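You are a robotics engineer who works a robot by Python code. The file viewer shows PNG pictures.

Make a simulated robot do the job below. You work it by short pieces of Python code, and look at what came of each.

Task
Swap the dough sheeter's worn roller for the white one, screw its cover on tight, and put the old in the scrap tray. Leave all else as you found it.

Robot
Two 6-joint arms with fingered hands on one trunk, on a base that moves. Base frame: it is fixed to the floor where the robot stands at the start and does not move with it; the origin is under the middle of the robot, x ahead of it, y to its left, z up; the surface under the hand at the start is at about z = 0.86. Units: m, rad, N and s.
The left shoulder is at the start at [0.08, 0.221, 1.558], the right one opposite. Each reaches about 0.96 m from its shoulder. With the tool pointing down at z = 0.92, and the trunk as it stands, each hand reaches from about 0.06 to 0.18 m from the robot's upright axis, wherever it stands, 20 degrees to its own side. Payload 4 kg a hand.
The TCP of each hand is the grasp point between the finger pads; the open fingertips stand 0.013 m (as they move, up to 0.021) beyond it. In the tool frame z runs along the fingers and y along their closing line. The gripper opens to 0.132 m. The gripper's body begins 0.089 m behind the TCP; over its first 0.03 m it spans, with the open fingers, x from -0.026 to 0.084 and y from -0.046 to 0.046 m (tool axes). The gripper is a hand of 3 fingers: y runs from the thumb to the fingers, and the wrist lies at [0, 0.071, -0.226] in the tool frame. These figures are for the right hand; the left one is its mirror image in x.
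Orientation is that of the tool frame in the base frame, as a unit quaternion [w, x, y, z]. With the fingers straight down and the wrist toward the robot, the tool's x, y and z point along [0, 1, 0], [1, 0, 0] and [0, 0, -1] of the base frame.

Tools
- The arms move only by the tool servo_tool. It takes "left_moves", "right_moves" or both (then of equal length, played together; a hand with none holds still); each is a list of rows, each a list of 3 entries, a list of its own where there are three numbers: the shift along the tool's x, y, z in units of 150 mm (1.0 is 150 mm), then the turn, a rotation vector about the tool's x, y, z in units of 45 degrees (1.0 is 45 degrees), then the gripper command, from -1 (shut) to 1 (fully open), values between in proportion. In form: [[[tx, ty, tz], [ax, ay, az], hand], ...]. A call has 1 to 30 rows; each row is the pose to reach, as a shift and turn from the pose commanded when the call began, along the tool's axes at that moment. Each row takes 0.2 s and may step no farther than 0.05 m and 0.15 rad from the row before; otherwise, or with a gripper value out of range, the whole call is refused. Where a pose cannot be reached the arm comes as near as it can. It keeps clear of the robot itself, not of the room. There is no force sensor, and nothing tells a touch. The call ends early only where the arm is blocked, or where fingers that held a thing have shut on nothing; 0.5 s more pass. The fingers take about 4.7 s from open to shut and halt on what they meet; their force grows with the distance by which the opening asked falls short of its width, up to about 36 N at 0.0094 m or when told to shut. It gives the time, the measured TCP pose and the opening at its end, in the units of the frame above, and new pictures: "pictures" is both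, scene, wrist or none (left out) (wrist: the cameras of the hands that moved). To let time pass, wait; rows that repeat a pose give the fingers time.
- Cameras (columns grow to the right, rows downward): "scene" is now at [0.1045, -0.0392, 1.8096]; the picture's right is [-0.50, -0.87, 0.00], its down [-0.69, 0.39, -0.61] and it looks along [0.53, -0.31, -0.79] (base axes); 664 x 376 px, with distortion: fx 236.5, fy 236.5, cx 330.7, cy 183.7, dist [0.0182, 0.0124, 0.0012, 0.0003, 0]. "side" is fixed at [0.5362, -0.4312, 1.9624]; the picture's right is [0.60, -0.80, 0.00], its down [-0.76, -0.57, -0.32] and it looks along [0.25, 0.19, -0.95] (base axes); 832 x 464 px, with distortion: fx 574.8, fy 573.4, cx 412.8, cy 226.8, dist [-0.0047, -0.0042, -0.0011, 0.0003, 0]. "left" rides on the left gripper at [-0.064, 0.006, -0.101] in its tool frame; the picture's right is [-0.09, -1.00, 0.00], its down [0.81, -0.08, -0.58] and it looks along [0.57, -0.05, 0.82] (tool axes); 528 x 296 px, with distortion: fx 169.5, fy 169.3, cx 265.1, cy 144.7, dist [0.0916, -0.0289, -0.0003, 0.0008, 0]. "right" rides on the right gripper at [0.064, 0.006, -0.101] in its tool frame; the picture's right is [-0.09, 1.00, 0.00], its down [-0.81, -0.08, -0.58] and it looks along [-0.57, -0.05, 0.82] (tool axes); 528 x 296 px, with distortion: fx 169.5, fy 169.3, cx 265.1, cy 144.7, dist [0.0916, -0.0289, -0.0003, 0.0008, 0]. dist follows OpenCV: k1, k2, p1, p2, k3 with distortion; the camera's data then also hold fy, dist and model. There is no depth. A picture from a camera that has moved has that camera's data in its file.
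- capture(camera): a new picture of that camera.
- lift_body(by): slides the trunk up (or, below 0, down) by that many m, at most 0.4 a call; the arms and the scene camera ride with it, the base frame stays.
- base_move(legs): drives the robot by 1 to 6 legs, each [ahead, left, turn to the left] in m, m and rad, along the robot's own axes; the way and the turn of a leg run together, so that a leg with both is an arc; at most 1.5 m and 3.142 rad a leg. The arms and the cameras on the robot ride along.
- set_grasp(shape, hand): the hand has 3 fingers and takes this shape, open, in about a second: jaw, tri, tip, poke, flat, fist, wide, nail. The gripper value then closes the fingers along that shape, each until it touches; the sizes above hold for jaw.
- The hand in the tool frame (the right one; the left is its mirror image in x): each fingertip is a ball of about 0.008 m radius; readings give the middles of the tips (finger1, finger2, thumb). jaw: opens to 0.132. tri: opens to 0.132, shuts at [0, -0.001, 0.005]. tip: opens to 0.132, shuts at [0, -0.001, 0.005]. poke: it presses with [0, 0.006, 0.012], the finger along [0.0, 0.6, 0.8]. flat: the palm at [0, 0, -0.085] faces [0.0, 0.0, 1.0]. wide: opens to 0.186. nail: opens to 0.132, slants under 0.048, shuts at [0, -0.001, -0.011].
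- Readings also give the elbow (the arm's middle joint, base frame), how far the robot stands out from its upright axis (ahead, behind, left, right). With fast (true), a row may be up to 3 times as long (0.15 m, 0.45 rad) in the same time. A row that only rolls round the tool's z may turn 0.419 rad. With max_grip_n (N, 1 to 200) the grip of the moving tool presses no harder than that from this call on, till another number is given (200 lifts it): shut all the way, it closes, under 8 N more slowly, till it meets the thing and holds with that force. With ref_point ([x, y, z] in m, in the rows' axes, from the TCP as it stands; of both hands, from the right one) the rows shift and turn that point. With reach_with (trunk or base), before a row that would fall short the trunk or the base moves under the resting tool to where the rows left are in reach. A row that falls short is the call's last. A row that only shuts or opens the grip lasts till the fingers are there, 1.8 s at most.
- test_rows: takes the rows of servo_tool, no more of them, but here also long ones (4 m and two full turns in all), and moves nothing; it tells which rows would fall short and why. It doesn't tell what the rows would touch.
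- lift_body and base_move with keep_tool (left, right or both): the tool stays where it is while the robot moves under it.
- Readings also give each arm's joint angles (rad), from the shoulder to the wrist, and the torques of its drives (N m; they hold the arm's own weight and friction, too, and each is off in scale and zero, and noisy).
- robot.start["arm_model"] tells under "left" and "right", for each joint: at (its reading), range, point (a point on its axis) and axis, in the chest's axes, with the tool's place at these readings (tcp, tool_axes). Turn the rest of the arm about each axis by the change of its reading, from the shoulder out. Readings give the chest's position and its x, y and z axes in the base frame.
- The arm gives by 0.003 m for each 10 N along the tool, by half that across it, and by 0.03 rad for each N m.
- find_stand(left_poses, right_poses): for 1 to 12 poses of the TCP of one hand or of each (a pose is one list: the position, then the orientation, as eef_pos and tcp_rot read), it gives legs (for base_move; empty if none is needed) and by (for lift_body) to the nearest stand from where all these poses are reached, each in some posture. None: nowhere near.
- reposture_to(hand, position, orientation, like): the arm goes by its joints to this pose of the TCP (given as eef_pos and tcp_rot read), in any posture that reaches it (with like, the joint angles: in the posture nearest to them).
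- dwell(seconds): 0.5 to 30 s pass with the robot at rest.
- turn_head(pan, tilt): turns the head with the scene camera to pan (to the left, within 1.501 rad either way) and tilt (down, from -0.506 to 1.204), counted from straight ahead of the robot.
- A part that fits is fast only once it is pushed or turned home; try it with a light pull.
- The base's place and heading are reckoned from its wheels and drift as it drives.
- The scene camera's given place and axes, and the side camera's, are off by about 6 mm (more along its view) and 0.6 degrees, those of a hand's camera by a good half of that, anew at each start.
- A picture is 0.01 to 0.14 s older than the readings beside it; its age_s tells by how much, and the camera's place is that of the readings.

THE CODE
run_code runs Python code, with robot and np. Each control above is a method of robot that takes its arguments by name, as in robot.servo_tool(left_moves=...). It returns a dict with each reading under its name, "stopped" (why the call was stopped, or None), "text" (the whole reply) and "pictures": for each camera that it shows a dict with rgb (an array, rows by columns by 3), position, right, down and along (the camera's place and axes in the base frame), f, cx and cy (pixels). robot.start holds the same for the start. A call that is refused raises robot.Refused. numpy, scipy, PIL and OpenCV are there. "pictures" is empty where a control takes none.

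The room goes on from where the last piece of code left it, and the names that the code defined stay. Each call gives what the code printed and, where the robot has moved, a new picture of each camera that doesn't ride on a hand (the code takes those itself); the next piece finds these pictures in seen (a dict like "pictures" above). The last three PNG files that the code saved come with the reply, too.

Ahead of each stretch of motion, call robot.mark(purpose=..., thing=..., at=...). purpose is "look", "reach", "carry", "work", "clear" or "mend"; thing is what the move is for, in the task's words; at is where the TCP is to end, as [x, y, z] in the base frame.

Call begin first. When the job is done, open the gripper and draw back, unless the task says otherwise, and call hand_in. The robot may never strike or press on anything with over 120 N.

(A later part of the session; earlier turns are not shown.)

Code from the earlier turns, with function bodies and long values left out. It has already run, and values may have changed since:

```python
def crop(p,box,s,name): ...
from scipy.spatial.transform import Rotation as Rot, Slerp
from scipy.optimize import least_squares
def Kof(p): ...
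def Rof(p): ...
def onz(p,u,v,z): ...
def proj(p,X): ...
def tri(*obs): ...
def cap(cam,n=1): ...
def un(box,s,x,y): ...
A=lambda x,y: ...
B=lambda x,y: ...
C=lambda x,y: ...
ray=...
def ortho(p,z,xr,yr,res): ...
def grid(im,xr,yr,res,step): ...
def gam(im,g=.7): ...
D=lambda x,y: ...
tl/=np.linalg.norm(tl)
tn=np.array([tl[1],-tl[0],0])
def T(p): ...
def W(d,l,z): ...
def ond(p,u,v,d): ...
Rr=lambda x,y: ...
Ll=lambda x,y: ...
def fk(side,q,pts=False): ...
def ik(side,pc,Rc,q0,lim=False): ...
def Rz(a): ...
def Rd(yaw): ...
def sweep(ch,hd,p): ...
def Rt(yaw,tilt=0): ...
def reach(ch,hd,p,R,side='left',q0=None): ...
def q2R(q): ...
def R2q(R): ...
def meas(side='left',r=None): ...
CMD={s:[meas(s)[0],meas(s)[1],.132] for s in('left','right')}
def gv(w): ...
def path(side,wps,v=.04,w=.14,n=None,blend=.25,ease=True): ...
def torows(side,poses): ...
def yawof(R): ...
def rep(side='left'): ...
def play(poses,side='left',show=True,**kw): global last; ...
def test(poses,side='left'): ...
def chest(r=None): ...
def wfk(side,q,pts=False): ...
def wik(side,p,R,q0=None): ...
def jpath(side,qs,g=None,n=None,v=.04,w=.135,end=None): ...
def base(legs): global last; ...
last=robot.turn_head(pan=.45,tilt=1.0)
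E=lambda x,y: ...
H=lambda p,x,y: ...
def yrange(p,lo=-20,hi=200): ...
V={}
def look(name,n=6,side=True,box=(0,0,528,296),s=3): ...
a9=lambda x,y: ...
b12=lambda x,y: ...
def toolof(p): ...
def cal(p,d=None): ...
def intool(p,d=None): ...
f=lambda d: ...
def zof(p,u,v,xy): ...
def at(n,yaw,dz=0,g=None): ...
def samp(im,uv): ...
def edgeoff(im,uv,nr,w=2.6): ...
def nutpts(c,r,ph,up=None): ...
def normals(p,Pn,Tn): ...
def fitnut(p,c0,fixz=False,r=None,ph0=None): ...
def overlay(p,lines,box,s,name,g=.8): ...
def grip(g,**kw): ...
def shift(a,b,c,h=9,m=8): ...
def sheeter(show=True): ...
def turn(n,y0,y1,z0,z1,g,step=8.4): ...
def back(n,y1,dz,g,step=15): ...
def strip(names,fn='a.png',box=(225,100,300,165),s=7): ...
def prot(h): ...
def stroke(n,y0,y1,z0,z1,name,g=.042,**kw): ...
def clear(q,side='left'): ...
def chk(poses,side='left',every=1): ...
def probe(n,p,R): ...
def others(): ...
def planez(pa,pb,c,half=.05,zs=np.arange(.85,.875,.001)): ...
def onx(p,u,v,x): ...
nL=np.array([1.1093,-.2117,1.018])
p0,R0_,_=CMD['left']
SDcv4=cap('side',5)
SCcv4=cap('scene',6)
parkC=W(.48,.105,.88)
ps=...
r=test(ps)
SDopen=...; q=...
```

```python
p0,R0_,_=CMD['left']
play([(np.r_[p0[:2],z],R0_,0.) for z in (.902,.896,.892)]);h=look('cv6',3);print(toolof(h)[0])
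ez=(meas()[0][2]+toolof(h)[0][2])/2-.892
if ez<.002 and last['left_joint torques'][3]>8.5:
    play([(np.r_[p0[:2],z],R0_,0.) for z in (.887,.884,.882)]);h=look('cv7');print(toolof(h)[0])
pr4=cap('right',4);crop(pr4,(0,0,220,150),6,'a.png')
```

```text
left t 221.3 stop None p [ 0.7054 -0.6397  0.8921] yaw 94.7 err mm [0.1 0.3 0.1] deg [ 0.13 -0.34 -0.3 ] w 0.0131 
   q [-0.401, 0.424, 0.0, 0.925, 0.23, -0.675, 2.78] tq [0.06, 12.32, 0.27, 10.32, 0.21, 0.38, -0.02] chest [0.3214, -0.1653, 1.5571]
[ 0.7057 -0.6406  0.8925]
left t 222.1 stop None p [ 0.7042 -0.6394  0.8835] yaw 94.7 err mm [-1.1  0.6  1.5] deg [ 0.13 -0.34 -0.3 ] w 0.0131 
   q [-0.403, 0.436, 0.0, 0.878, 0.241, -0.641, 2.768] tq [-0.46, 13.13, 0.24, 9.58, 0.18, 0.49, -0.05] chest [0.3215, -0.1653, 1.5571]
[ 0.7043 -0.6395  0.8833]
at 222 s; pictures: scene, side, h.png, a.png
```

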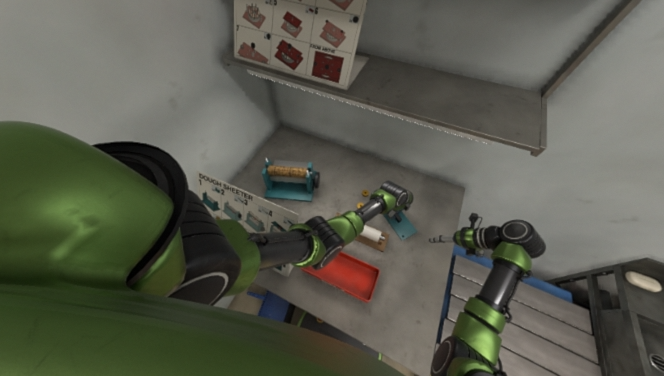

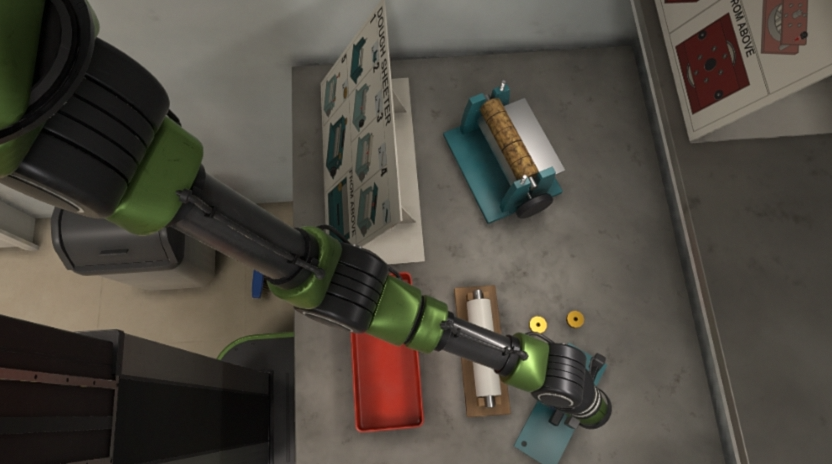

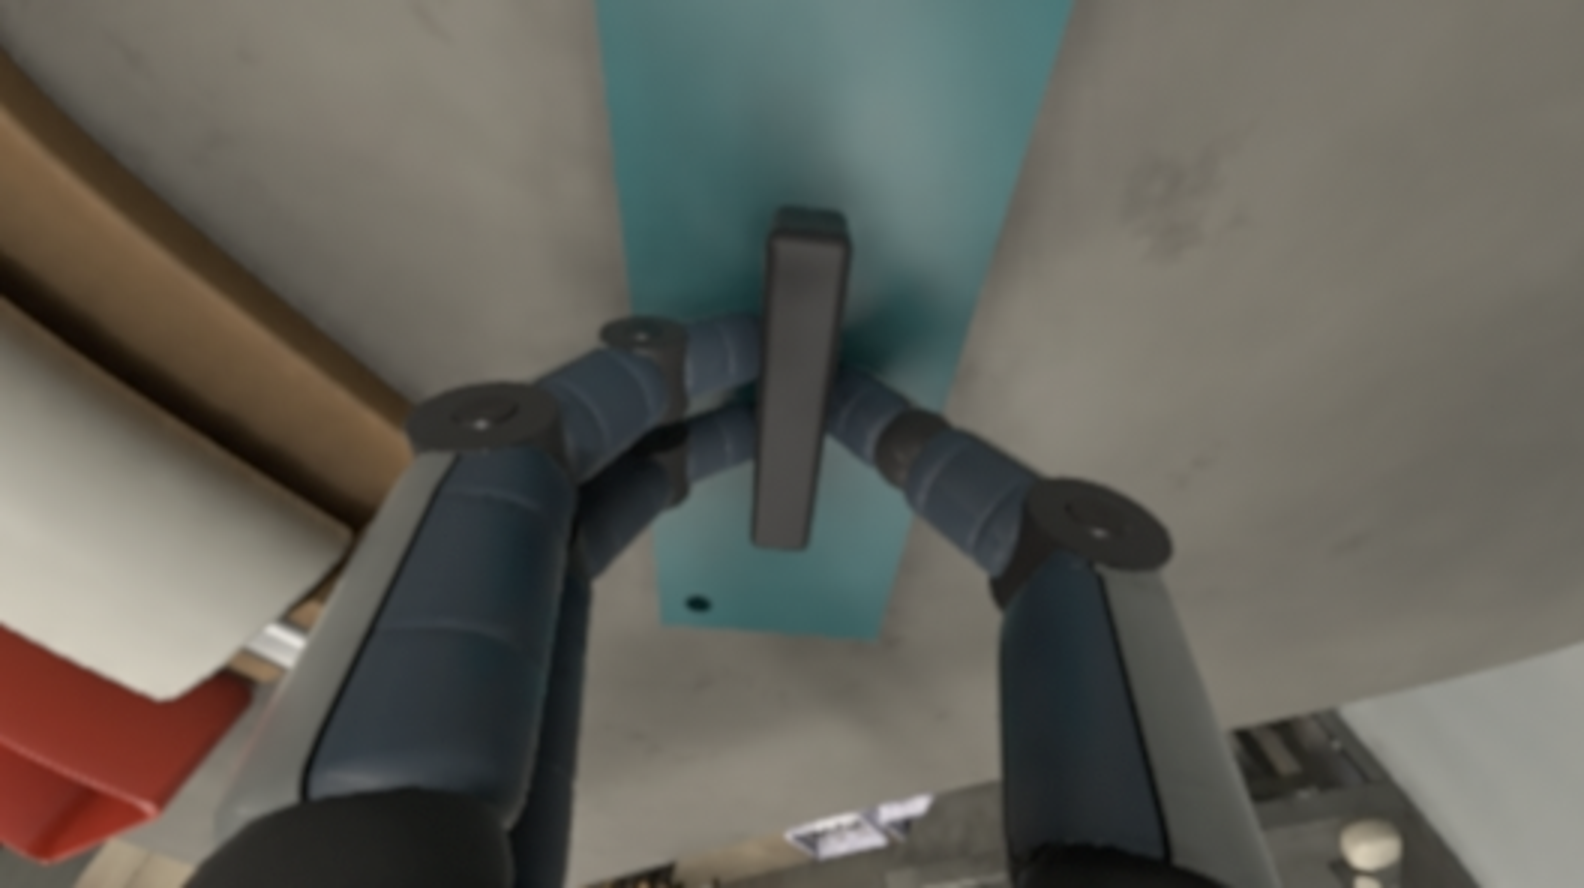

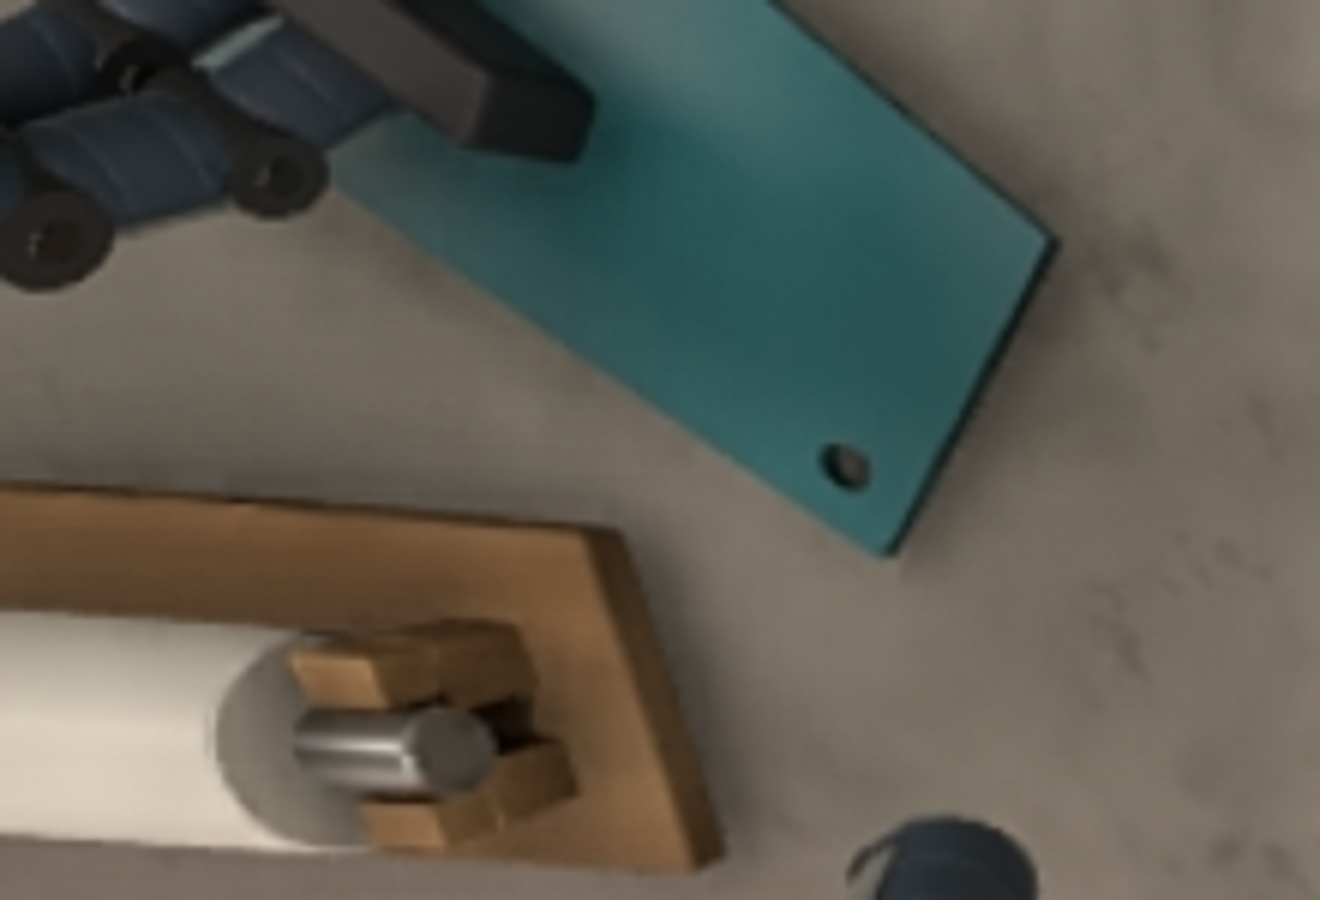

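```python
p0,R0_,_=CMD['left'];p1=p0-[0,0,.0013]
robot.mark(purpose='clear',thing='cover',at=list(map(float,p1+[0,0,.027])))
play([(p1,R0_,0.),(p1,R0_,.036)]);PC_REL=list(CMD['left']);h=look('cv8');print(toolof(h)[0],last['trunk travel left (down, up)'])
def lift(by):
    global last
    t0=last['trunk travel left (down, up)'][1];last=robot.lift_body(by=by);t1=last['trunk travel left (down, up)'][1]
    for s in CMD: CMD[s][0]=CMD[s][0]+[0,0,by]
    print('trunk',t0,t1);rep('left');rep('right')
lift(.026);look('cv9')
rol=np.array([1.0403,-.2817,.975])
for t in (10,15,20,25,30):
    for z in (0,.03,.06,.08): probe('rol t%d'%t,rol+[0,0,z+.004],Rt(-29.7,t))
for t in (0,5,10): probe('tray t%d'%t,W(.17,.22,.892),Rt(-48,t))
for t in (10,15,20): probe('white t%d'%t,W(.35,.22,.905),Rt(-48,t))
```

```text
left t 223.5 stop None p [ 0.7037 -0.6394  0.8817] yaw 94.7 err mm [-1.6  0.6  1. ] deg [ 0.13 -0.34 -0.3 ] w 0.0363 
   q [-0.403, 0.44, 0.0, 0.864, 0.243, -0.632, 2.765] tq [-0.33, 11.26, 0.35, 8.76, 0.05, 0.28, 0.01] chest [0.3211, -0.1649, 1.5571]
[ 0.7039 -0.64    0.8806] [-0.811, 0.029]
trunk 0.029 0.003
left t 224.6 stop None p [ 0.7048 -0.6406  0.9068] yaw 94.7 err mm [-0.5 -0.6  0.1] deg [ 0.13 -0.34 -0.3 ] w 0.0366 
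   q [-0.403, 0.442, 0.0, 0.862, 0.244, -0.63, 2.765] tq [-0.74, 11.16, 0.14, 8.84, -0.04, 0.21, 0.08] chest [0.3197, -0.1665, 1.5838]
right t 224.6 stop None p [ 0.4784 -0.7109  1.0256] yaw 231.2 err mm [-0.2 -0.2 -2.7] deg [-0.11  0.04 -0.01] w 0.1322 
   q [0.215, 0.101, 0.0, 1.689, 0.707, -1.85, 1.3] tq [-0.2, 9.66, -0.37, 7.16, 0.54, -0.02, 0.01] chest [0.3197, -0.1665, 1.5838]
rol t10 [0.433 0.593 0.979]  mg 0.04 q [ 0.46  0.59  0.85 -0.07 -1.96 -0.14] [0.066 0.078 0.207]
rol t10 [0.433 0.593 1.009]  mg -0.06 q [ 0.46  0.57  0.98 -0.07 -2.07 -0.15] [0.069 0.05  0.207]
rol t10 [0.433 0.593 1.039]  mg -0.15 q [ 0.46  0.56  1.08 -0.08 -2.16 -0.15] [0.073 0.024 0.207]
rol t10 [0.433 0.593 1.059]  mg -0.21 q [ 0.46  0.56  1.14 -0.08 -2.22 -0.16] [0.076 0.009 0.207]
rol t15 [0.433 0.593 0.979]  mg 0.07 q [ 0.47  0.51  1.   -0.06 -1.94 -0.14] [0.051 0.084 0.214]
rol t15 [0.433 0.593 1.009]  mg -0.03 q [ 0.47  0.49  1.11 -0.06 -2.03 -0.15] [0.057 0.058 0.214]
rol t15 [0.433 0.593 1.039]  mg -0.12 q [ 0.47  0.49  1.2  -0.07 -2.12 -0.16] [0.063 0.035 0.214]
rol t15 [0.433 0.593 1.059]  mg -0.17 q [ 0.47  0.49  1.25 -0.07 -2.18 -0.16] [0.068 0.023 0.214]
rol t20 [0.433 0.593 0.979]  mg 0.11 q [ 0.47  0.43  1.11 -0.05 -1.89 -0.15] [0.04  0.093 0.221]
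rol t20 [0.433 0.593 1.009]  mg 0.02 q [ 0.47  0.43  1.21 -0.05 -1.99 -0.15] [0.048 0.07  0.221]
rol t20 [0.433 0.593 1.039]  mg -0.07 q [ 0.47  0.43  1.3  -0.06 -2.07 -0.16] [0.057 0.05  0.221]
rol t20 [0.433 0.593 1.059]  mg -0.12 q [ 0.47  0.43  1.35 -0.06 -2.13 -0.16] [0.062 0.04  0.221]
rol t25 [0.433 0.593 0.979]  mg 0.17 q [ 0.48  0.37  1.21 -0.04 -1.84 -0.15] [0.031 0.106 0.227]
rol t25 [0.433 0.593 1.009]  mg 0.08 q [ 0.48  0.36  1.3  -0.04 -1.93 -0.15] [0.042 0.085 0.227]
rol t25 [0.433 0.593 1.039]  mg -0.01 q [ 0.48  0.37  1.39 -0.04 -2.01 -0.16] [0.052 0.067 0.227]
rol t25 [0.433 0.593 1.059]  mg -0.06 q [ 0.48  0.37  1.44 -0.04 -2.07 -0.16] [0.058 0.059 0.227]
rol t30 [0.433 0.593 0.979]  mg 0.24 q [ 0.49  0.31  1.29 -0.03 -1.77 -0.15] [0.024 0.122 0.234]
rol t30 [0.433 0.593 1.009]  mg 0.15 q [ 0.49  0.3   1.38 -0.03 -1.86 -0.16] [0.037 0.102 0.234]
rol t30 [0.433 0.593 1.039]  mg 0.06 q [ 0.49  0.31  1.46 -0.03 -1.94 -0.16] [0.049 0.086 0.234]
rol t30 [0.433 0.593 1.059]  mg 0.01 q [ 0.49  0.31  1.51 -0.03 -2.   -0.16] [0.056 0.078 0.234]
tray t0 [0.17  0.22  0.892]  mg -0.04 q [-0.41 -0.13  1.55  0.3  -2.05  0.48] [0.112 0.297 0.442]
tray t5 [0.17  0.22  0.892]  mg 0.03 q [-0.43 -0.18  1.61  0.28 -1.98  0.49] [0.113 0.308 0.434]
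tray t10 [0.17  0.22  0.892]  mg 0.11 q [-0.47 -0.23  1.66  0.25 -1.9   0.51] [0.112 0.322 0.425]
white t10 [0.35  0.22  0.905]  mg 0.08 q [-0.28  0.22  1.2   0.16 -1.92  0.32] [0.081 0.185 0.48 ]
white t15 [0.35  0.22  0.905]  mg 0.14 q [-0.3   0.16  1.28  0.14 -1.86  0.33] [0.083 0.195 0.476]
white t20 [0.35  0.22  0.905]  mg 0.21 q [-0.31  0.1   1.36  0.11 -1.79  0.34] [0.088 0.207 0.471]
at 225 s; pictures: scene, side, h.png
```

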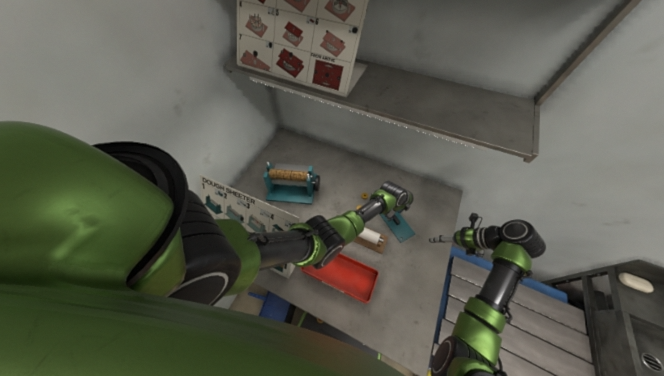

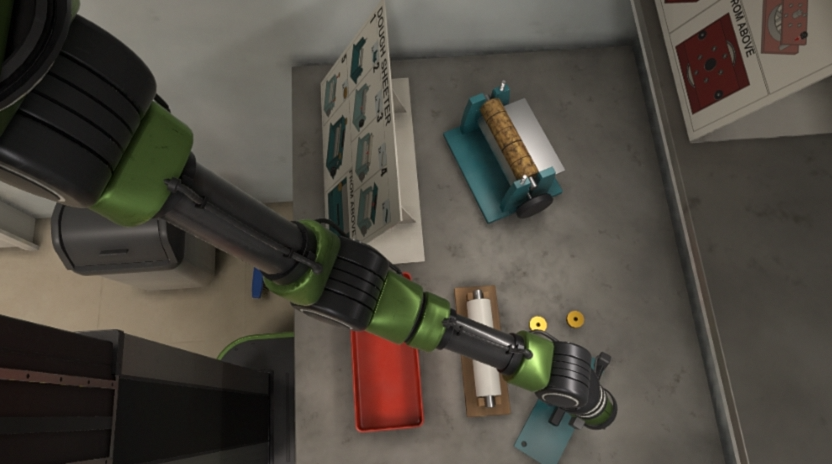

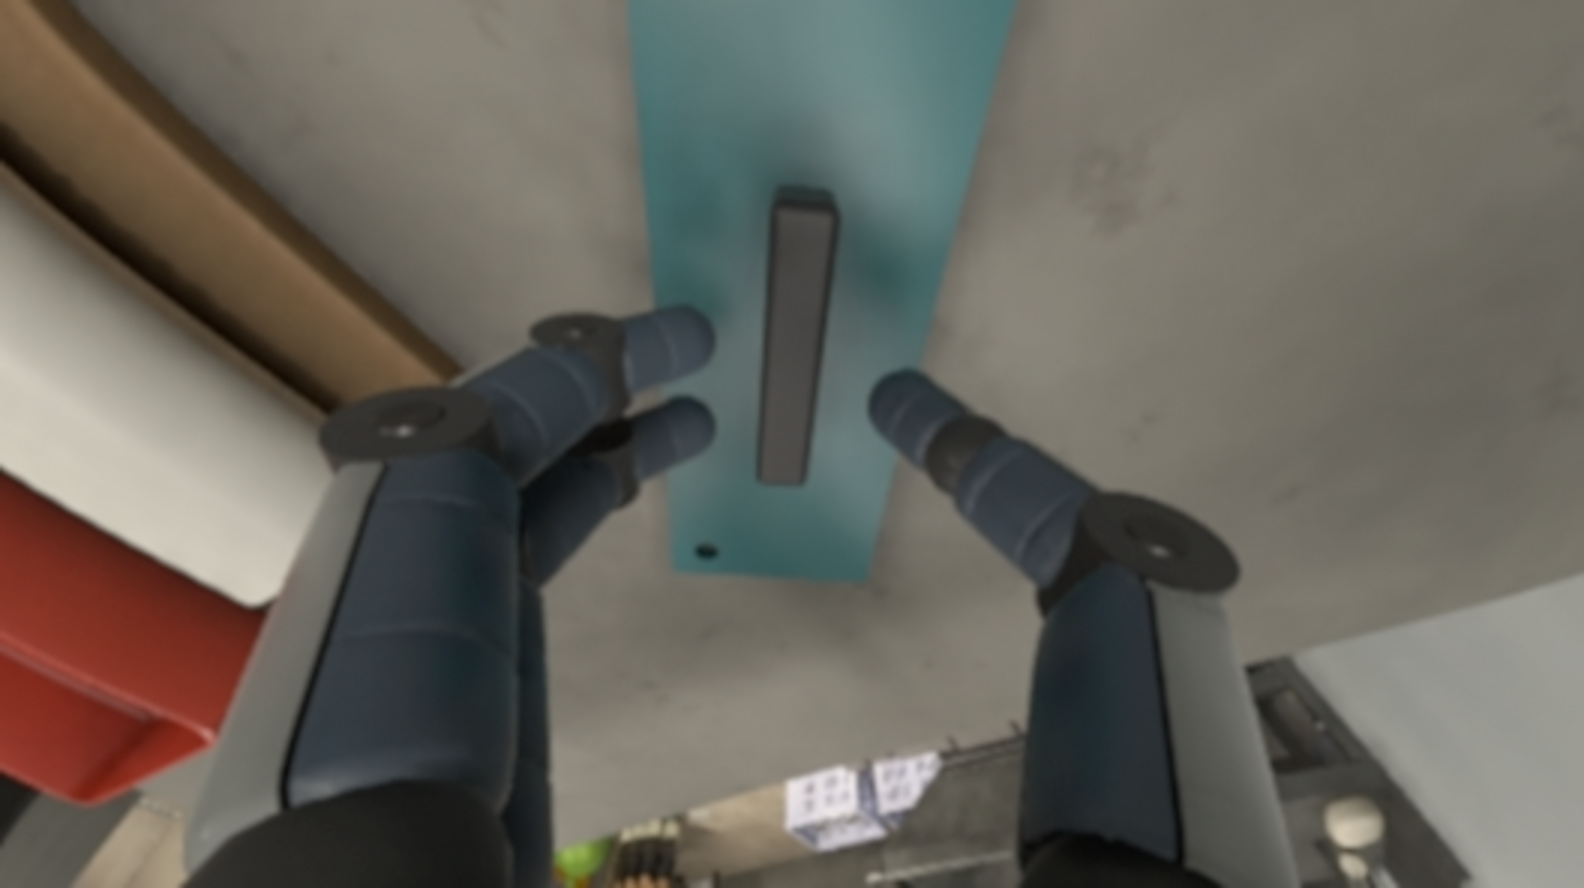

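```python
GOFF=np.array([0,-.0005,.0035])   # roller axis in the tool frame
def rat(c,yaw,tilt,g=None): R=Rt(yaw,tilt);return (np.array(c)-R@GOFF,R,g)
p0=CMD['left'][0]
Ry=lambda a:Rot.from_rotvec(-tl*np.radians(a)).as_matrix()   # lean fingers away from the robot
print(Ry(20)@np.array([0,0,-1.]),tn)
ps=path('left',[(W(.475,.13,.96),Ry(4)@Rd(75),.042),(W(.44,.36,1.05),Ry(24)@Rd(15),.056),rat(W(.425,.53,1.075),-22,39,.062),rat(rol+[0,0,.055],-29.7,32,.062)],v=.035,w=.135,blend=.6)
chk(ps,every=2);r=test(ps)
```

```text
[ 0.2264 -0.2564 -0.9397] [ 0.662  -0.7495  0.    ]
0 tcp [0.479 0.11  0.916] q [-0.38  0.43  0.9   0.31 -0.67  2.64] mg 0.36 clr [0.117 0.157 0.519] 
2 tcp [0.474 0.137 0.953] q [-0.32  0.34  1.15  0.48 -0.89  2.29] mg 0.71 clr [0.099 0.127 0.497] 
4 tcp [0.467 0.183 0.98 ] q [-0.22  0.26  1.33  0.57 -1.12  1.97] mg 0.89 clr [0.078 0.11  0.476] 
6 tcp [0.459 0.238 1.002] q [-0.11  0.2   1.48  0.63 -1.34  1.66] mg 0.67 clr [0.057 0.102 0.458] 
8 tcp [0.45  0.294 1.024] q [ 0.02  0.17  1.58  0.65 -1.57  1.35] mg 0.44 clr [0.044 0.098 0.444] 
10 tcp [0.442 0.35  1.044] q [ 0.14  0.16  1.65  0.61 -1.78  1.05] mg 0.23 clr [0.043 0.096 0.406] 
12 tcp [0.435 0.407 1.057] q [ 0.22  0.16  1.7   0.47 -1.92  0.77] mg 0.08 clr [0.051 0.096 0.37 ] 
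14 tcp [0.43  0.465 1.067] q [ 0.27  0.16  1.74  0.25 -1.98  0.48] mg 0.03 clr [0.056 0.102 0.345] 
16 tcp [0.427 0.522 1.066] q [ 0.35  0.17  1.72  0.07 -1.96  0.17] mg 0.05 clr [0.057 0.106 0.311] 
18 tcp [0.43  0.579 1.042] q [ 0.46  0.25  1.54 -0.01 -1.91 -0.1 ] mg 0.09 clr [0.048 0.098 0.254] 
19 tcp [0.432 0.593 1.033] q [ 0.49  0.28  1.48 -0.02 -1.9  -0.16] mg 0.11 clr [0.046 0.096 0.237] 
min clear card,shelf,wall [0.042 0.096 0.237]
every row is in reach
left fingertips at the last pose, as now bent (base frame): [[1.054, -0.304, 1.043], [1.066, -0.282, 1.043], [1.021, -0.271, 1.016]]
at 225 s; pictures: scene, side
```

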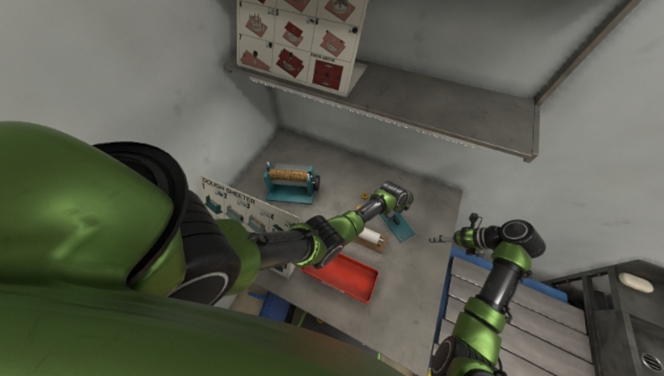

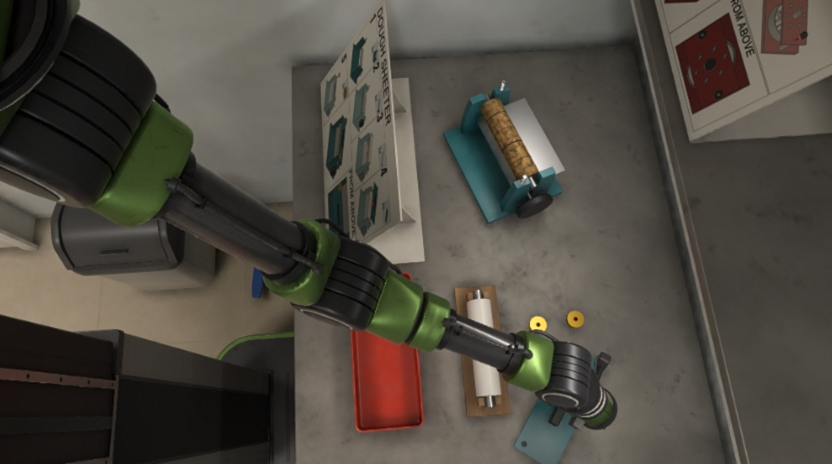

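```python
robot.mark(purpose='reach',thing='worn roller',at=list(map(float,rol)))
play(ps);h=look('r0');print(toolof(h)[0])
```

```text
left t 229.9 stop None p [ 1.0398 -0.2808  1.0333] yaw 330.2 err mm [0.7 0.2 0.1] deg [ 0.04  0.05 -0.13] w 0.0609 
   q [0.489, 0.271, 0.0, 1.499, -0.021, -1.908, -0.162] tq [-0.73, 9.43, 0.07, 8.49, -0.01, 0.01, 0.03] chest [0.3229, -0.1632, 1.5848]
[ 1.0391 -0.2799  1.0322]
at 230 s; pictures: scene, side, h.png
```

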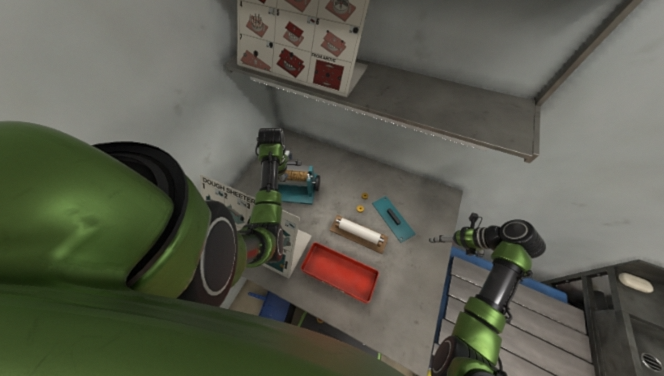

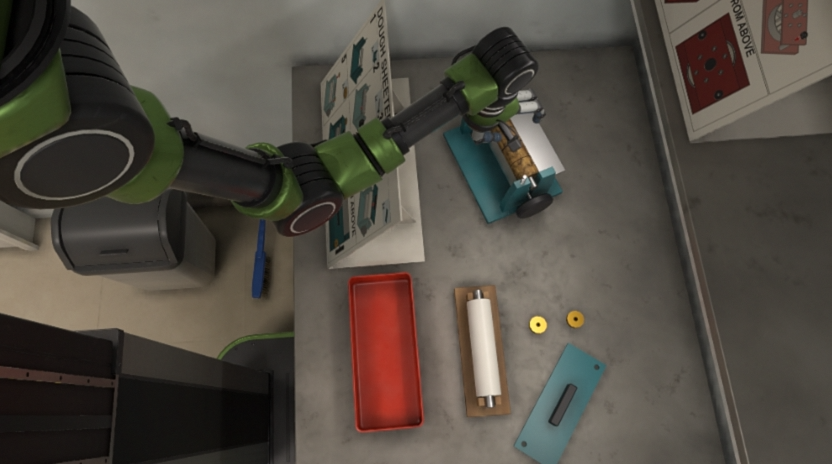

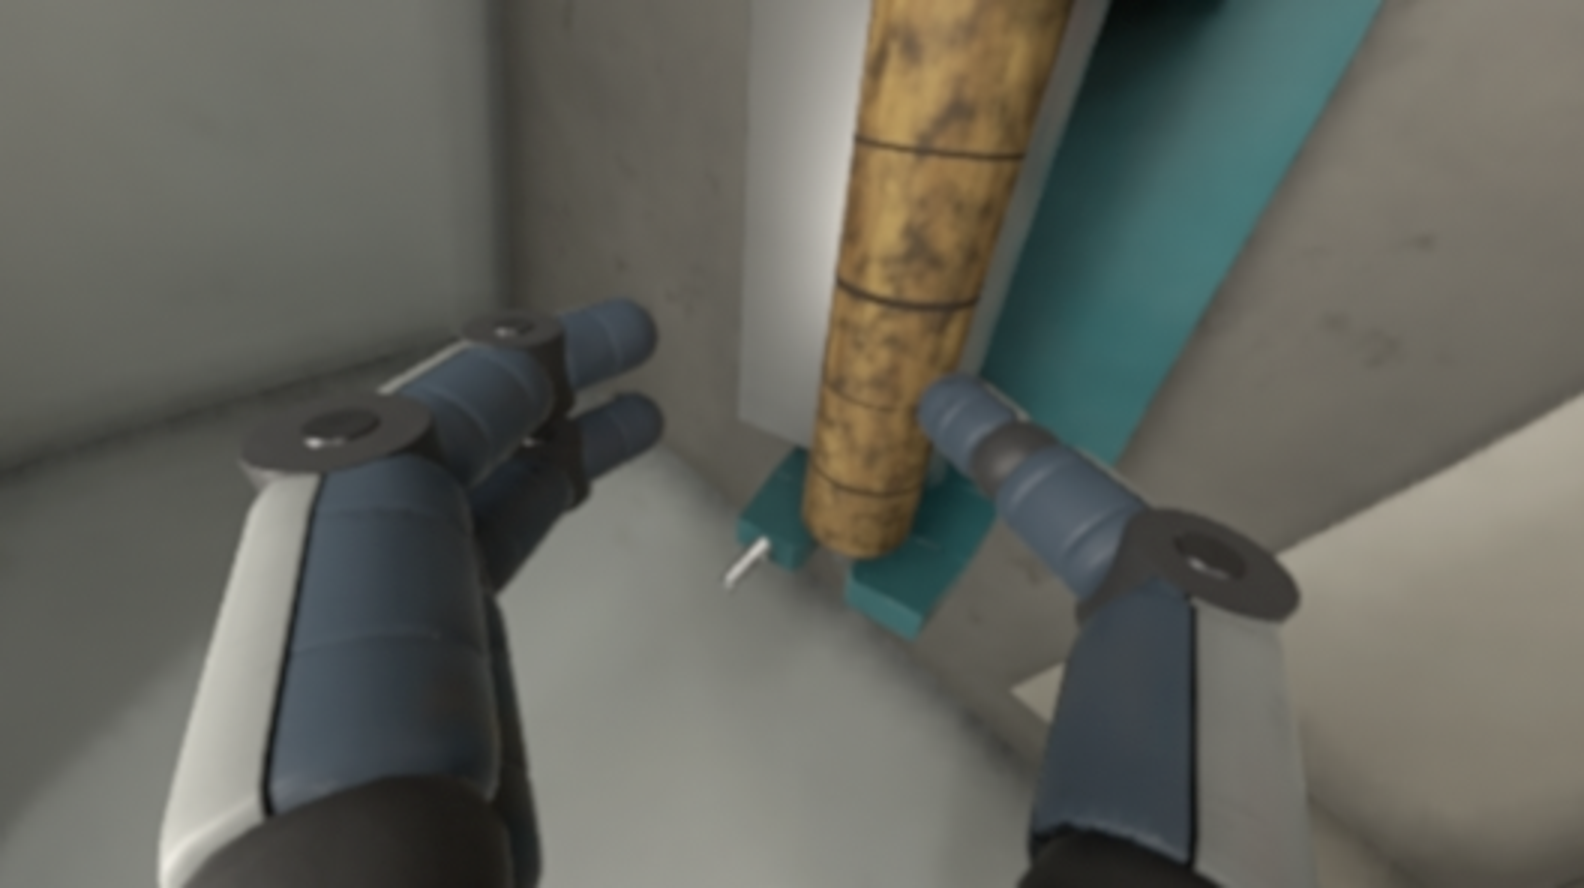

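```python
U=np.array([np.cos(np.radians(60.3)),np.sin(np.radians(60.3)),0]);Vv=np.array([-U[1],U[0],0]);C0=np.array([1.0403,-.2817,0])
def S_(p): p=np.array(p)-C0;return np.array([p@U,p@Vv,p[2]])
def sil(p,c,a,r,ts,sg):
    o=np.array(p['position']);w=o-c;w=w-(w@a)*a;D_=np.linalg.norm(w);w/=D_;b=np.cross(a,w)
    nn=w*r/D_+sg*b*np.sqrt(1-(r/D_)**2);return c+np.outer(ts,a)+r*nn,np.tile(a*.01,(len(ts),1))
def arc(p,c,a,r,t,angs):
    o=np.array(p['position']);w=o-c;w=w-(w@a)*a;w/=np.linalg.norm(w);b=np.cross(a,w);an=np.radians(angs)
    return c+a*t+r*(np.outer(np.cos(an),w)+np.outer(np.sin(an),b)),.01*(-np.outer(np.sin(an),w)+np.outer(np.cos(an),b))
def efit(p,mk,x0,xs,ws=(6,5,4,3,2.5,2.5,2.5),prior=None):
    x=np.array(x0,float)
    for w in ws:
        Pn,Tn=mk(x);uv,nr=normals(p,Pn,Tn);o,c=edgeoff(p['rgb'],uv,nr,w);tg=uv+o[:,None]*nr;wt=np.clip(c/30,0,1)*((uv[:,1]>2)&(uv[:,1]<p['rgb'].shape[0]-3)&(uv[:,0]>2)&(uv[:,0]<p['rgb'].shape[1]-3))
        s=least_squares(lambda x:np.r_[((proj(p,mk(x)[0])-tg)*nr).sum(1)*wt,prior(x) if prior else []],x,x_scale=xs,loss='soft_l1',f_scale=.25);x=s.x
    return x,round(float(np.sqrt(np.mean(s.fun**2))),2)
def cat(*a): return np.vstack([x[0] for x in a]),np.vstack([x[1] for x in a])
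p=cal(V['r0'])
def mk(x):
    c=C0+[0,0,x[0]];a=U+Vv*x[2];a=a/np.linalg.norm(a)
    return cat(sil(p,c,a,x[1],np.linspace(-.07,.07,20),1),sil(p,c,a,x[1],np.linspace(-.07,.07,20),-1),arc(p,c,a,x[1],x[3],np.linspace(-50,50,9)))
x,e=efit(p,mk,[.973,.021,0,.085],[1e-3,1e-3,1e-2,1e-3]);print(x,e)
overlay(p,[[q] for q in mk(x)[0]]+[[nL*[1,1,0]+[0,0,.998],nL*[1,1,0]+[0,0,1.022]]],(220,0,400,230),5,'a.png')
for xy in [(738,516),(800,545),(850,570),(925,610),(915,638),(845,600)]: print(S_(onz(*H(p,*xy),.998)))
def onu(p,u,v,uu):
    o,d=ray(p,u,v);return o+d*(uu-(o-C0)@U)/(d@U)
print('chute',S_(onu(*H(p,740,418),.085)),S_(onu(*H(p,805,447),.085)))
```

```text
[0.9659 0.0209 0.005  0.0908] 0.4
[ 0.0862 -0.0364  0.998 ]
[ 0.084  -0.0069  0.998 ]
[0.0831 0.0144 0.998 ]
[0.0829 0.0428 0.998 ]
[0.0987 0.0428 0.998 ]
[0.0997 0.015  0.998 ]
chute [ 0.085  -0.0784  0.9412] [ 0.085  -0.0386  0.9415]
at 230 s; pictures: a.png
```

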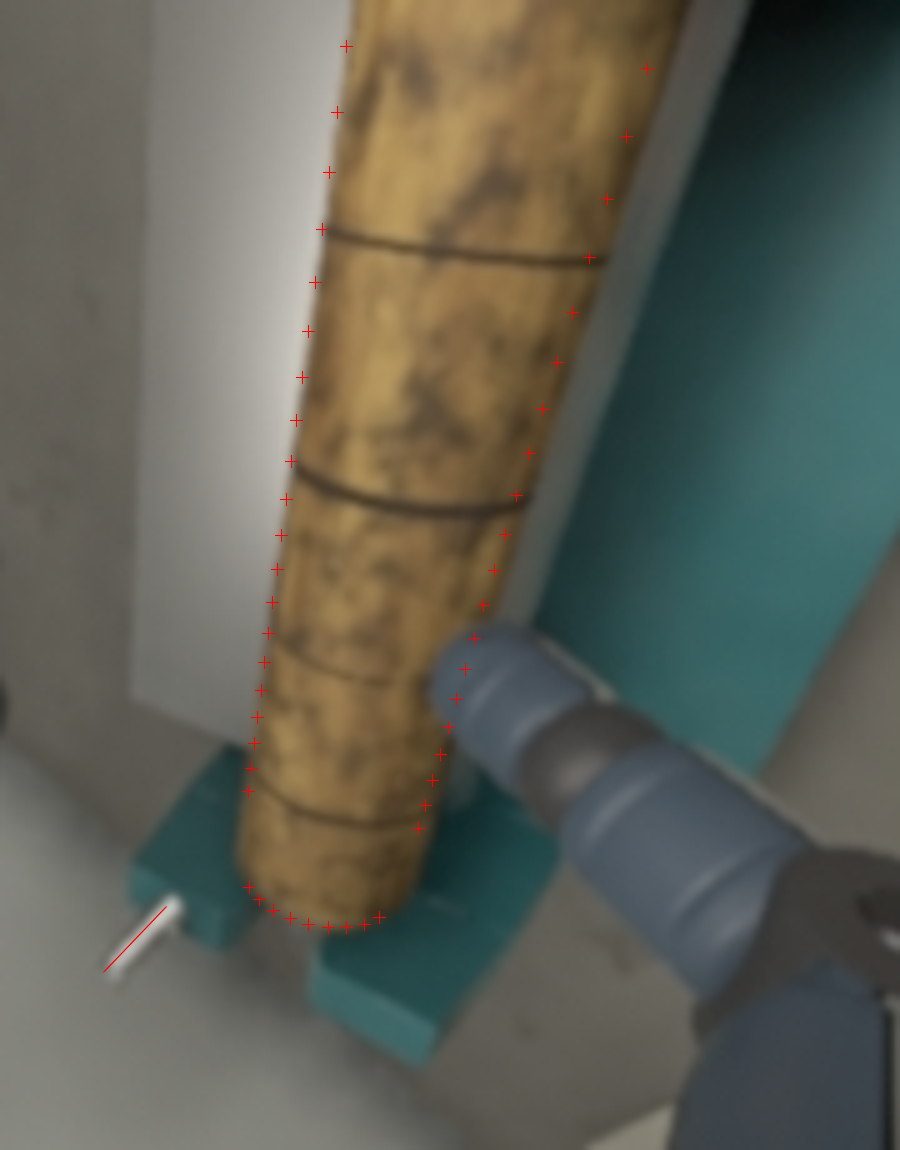

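```python
def chroma(p):
    im=p['rgb'].astype(float);q=dict(p);k=(im[...,0]-im[...,2])/(im[...,0]+im[...,2]+10)*200;q['rgb']=np.dstack([k]*3);return q
def mk(x):
    c=C0+[0,0,x[0]];a=U+Vv*x[2];a=a/np.linalg.norm(a)
    t2=np.r_[np.linspace(-.06,.015,14),.07,.075]
    return cat(sil(p,c,a,x[1],t2,1),sil(p,c,a,x[1],t2,-1),arc(p,c,a,x[1],x[3],np.linspace(-60,60,9)))
x,e=efit(chroma(p),mk,[.97,.022,0,.085],[1e-3,1e-3,1e-2,1e-3]);print(x,e)
overlay(p,[[q] for q in mk(x)[0]],(220,0,400,230),5,'a.png')
# side camera, shifted to agree on the two stud tops
so=lambda x,y:un((435,65),7,x,y)
dS=(np.array([.9712,-.3516,1.0215])-onz(SDopen,*so(628,785),1.0215)+np.array([1.1093,-.2117,1.0215])-onz(SDopen,*so(481,116),1.0215))/2
print(dS,np.array([.9712,-.3516,1.0215])-onz(SDopen,*so(628,785),1.0215))
def cside(s): q=dict(s);q['position']=np.array(s['position'])+dS;return q
p=cside(SDopen);x2,e=efit(chroma(p),mk,[.97,.022,0,.082],[1e-3,1e-3,1e-2,1e-3],ws=(4,3,2.5,2.5,2));print(x2,e)
overlay(p,[[q] for q in mk(x2)[0]],(435,65,585,235),7,'b.png')
for z in (.994,.998): print([np.round(S_(onz(p,*so(*xy),z)),4) for xy in [(243,232),(327,197),(350,237),(265,272),(553,822),(577,865),(820,712),(842,752),(752,790)]])
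```

```text
[ 0.9613  0.0224 -0.0012  0.0947] 0.29
[-0.0101 -0.0079  0.    ] [-0.0094 -0.0078  0.    ]
[ 0.967   0.0211 -0.0031  0.088 ] 0.19
[array([0.1025, 0.0387, 0.994 ]), array([0.1033, 0.0128, 0.994 ]), array([0.0895, 0.0124, 0.994 ]), array([0.0888, 0.0384, 0.994 ]), array([-0.0884,  0.0387,  0.994 ]), array([-0.1018,  0.0383,  0.994 ]), array([-0.088 , -0.0398,  0.994 ]), array([-0.1005, -0.0397,  0.994 ]), array([-0.1008, -0.0131,  0.994 ])]
[array([0.1004, 0.04  , 0.998 ]), array([0.1013, 0.0143, 0.998 ]), array([0.0875, 0.0139, 0.998 ]), array([0.0868, 0.0398, 0.998 ]), array([-0.0897,  0.04  ,  0.998 ]), array([-0.1029,  0.0397,  0.998 ]), array([-0.0893, -0.0381,  0.998 ]), array([-0.1017, -0.0381,  0.998 ]), array([-0.102 , -0.0115,  0.998 ])]
at 230 s; pictures: a.png, b.png
```

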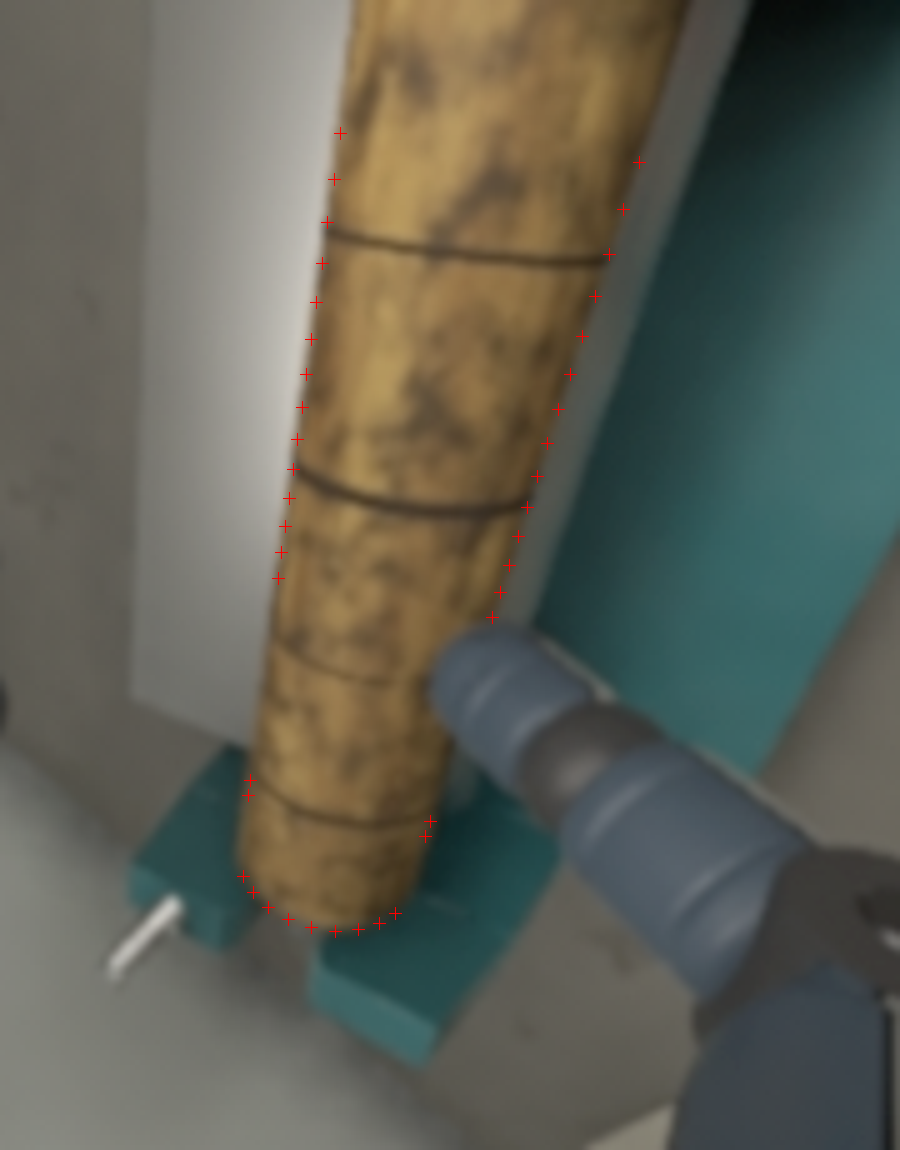

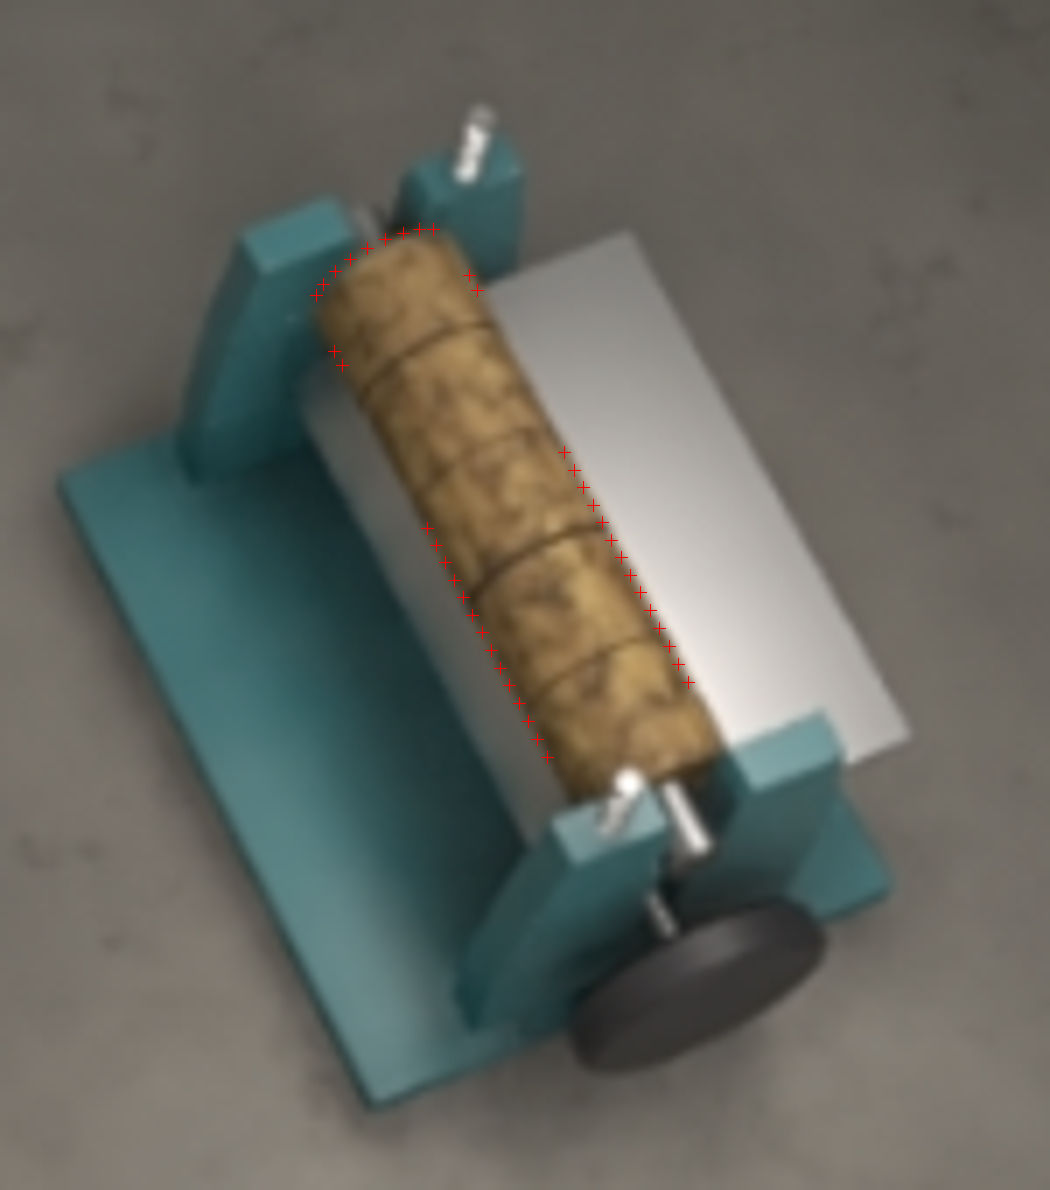

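```python
rol=np.array([1.0403,-.2817,.969])
ps=path('left',[rat(rol+[0,0,.02],-29.7,25,.06),rat(rol,-29.7,21,.056)],v=.014,w=.06)
chk(ps,every=2);play(ps);h=look('r1');print(toolof(h)[0])
RR_=.0208
def fitrol(h,x0=(0,.0035,0,0,.087),white=False,r=None,t2=None,name='a.png',ws=(7,5,4,3,2.5,2.5)):
    p=intool(h);r=r or RR_
    t2=np.r_[np.linspace(-.062,-.025,8),np.linspace(.03,.078,8)] if t2 is None else t2
    def mk(x):
        c=np.array([0,x[0],x[1]]);a=np.array([1,x[2],x[3]]);a=a/np.linalg.norm(a)
        return cat(sil(p,c,a,r,t2,1),sil(p,c,a,r,t2,-1),arc(p,c,a,r,x[4],np.linspace(-55,55,10)))
    x,e=efit(p if white else chroma(p),mk,x0,[1e-3,1e-3,1e-2,1e-2,1e-3],ws=ws)
    if name: overlay(p,[[q] for q in mk(x)[0]],(180,0,360,250),5,name)
    return x,e
print(fitrol(h))
```

```text
0 tcp [0.432 0.593 1.027] q [ 0.48  0.29  1.45 -0.02 -1.9  -0.15] mg 0.11 clr [0.045 0.095 0.236] 
2 tcp [0.432 0.593 1.003] q [ 0.47  0.34  1.32 -0.03 -1.89 -0.14] mg 0.12 clr [0.038 0.094 0.23 ] 
4 tcp [0.432 0.593 0.979] q [ 0.47  0.4   1.17 -0.04 -1.87 -0.14] mg 0.14 clr [0.036 0.098 0.224] 
5 tcp [0.432 0.593 0.972] q [ 0.47  0.42  1.12 -0.05 -1.87 -0.14] mg 0.14 clr [0.037 0.1   0.222] 
min clear card,shelf,wall [0.036 0.094 0.222]
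left t 231.6 stop None p [ 1.0397 -0.2823  0.9718] yaw 330.2 err mm [ 0.1 -1.  -0.6] deg [ 0.15  0.13 -0.12] w 0.0558 
   q [0.473, 0.408, 0.0, 1.141, -0.049, -1.88, -0.147] tq [-0.43, 10.77, 0.13, 8.71, -0.12, -0.29, -0.01] chest [0.323, -0.1634, 1.5848]
[ 1.0401 -0.2818  0.973 ]
(array([-0.0018, -0.0038,  0.0012, -0.0444,  0.0722]), 0.24)
at 232 s; pictures: scene, side, h.png, a.png
```

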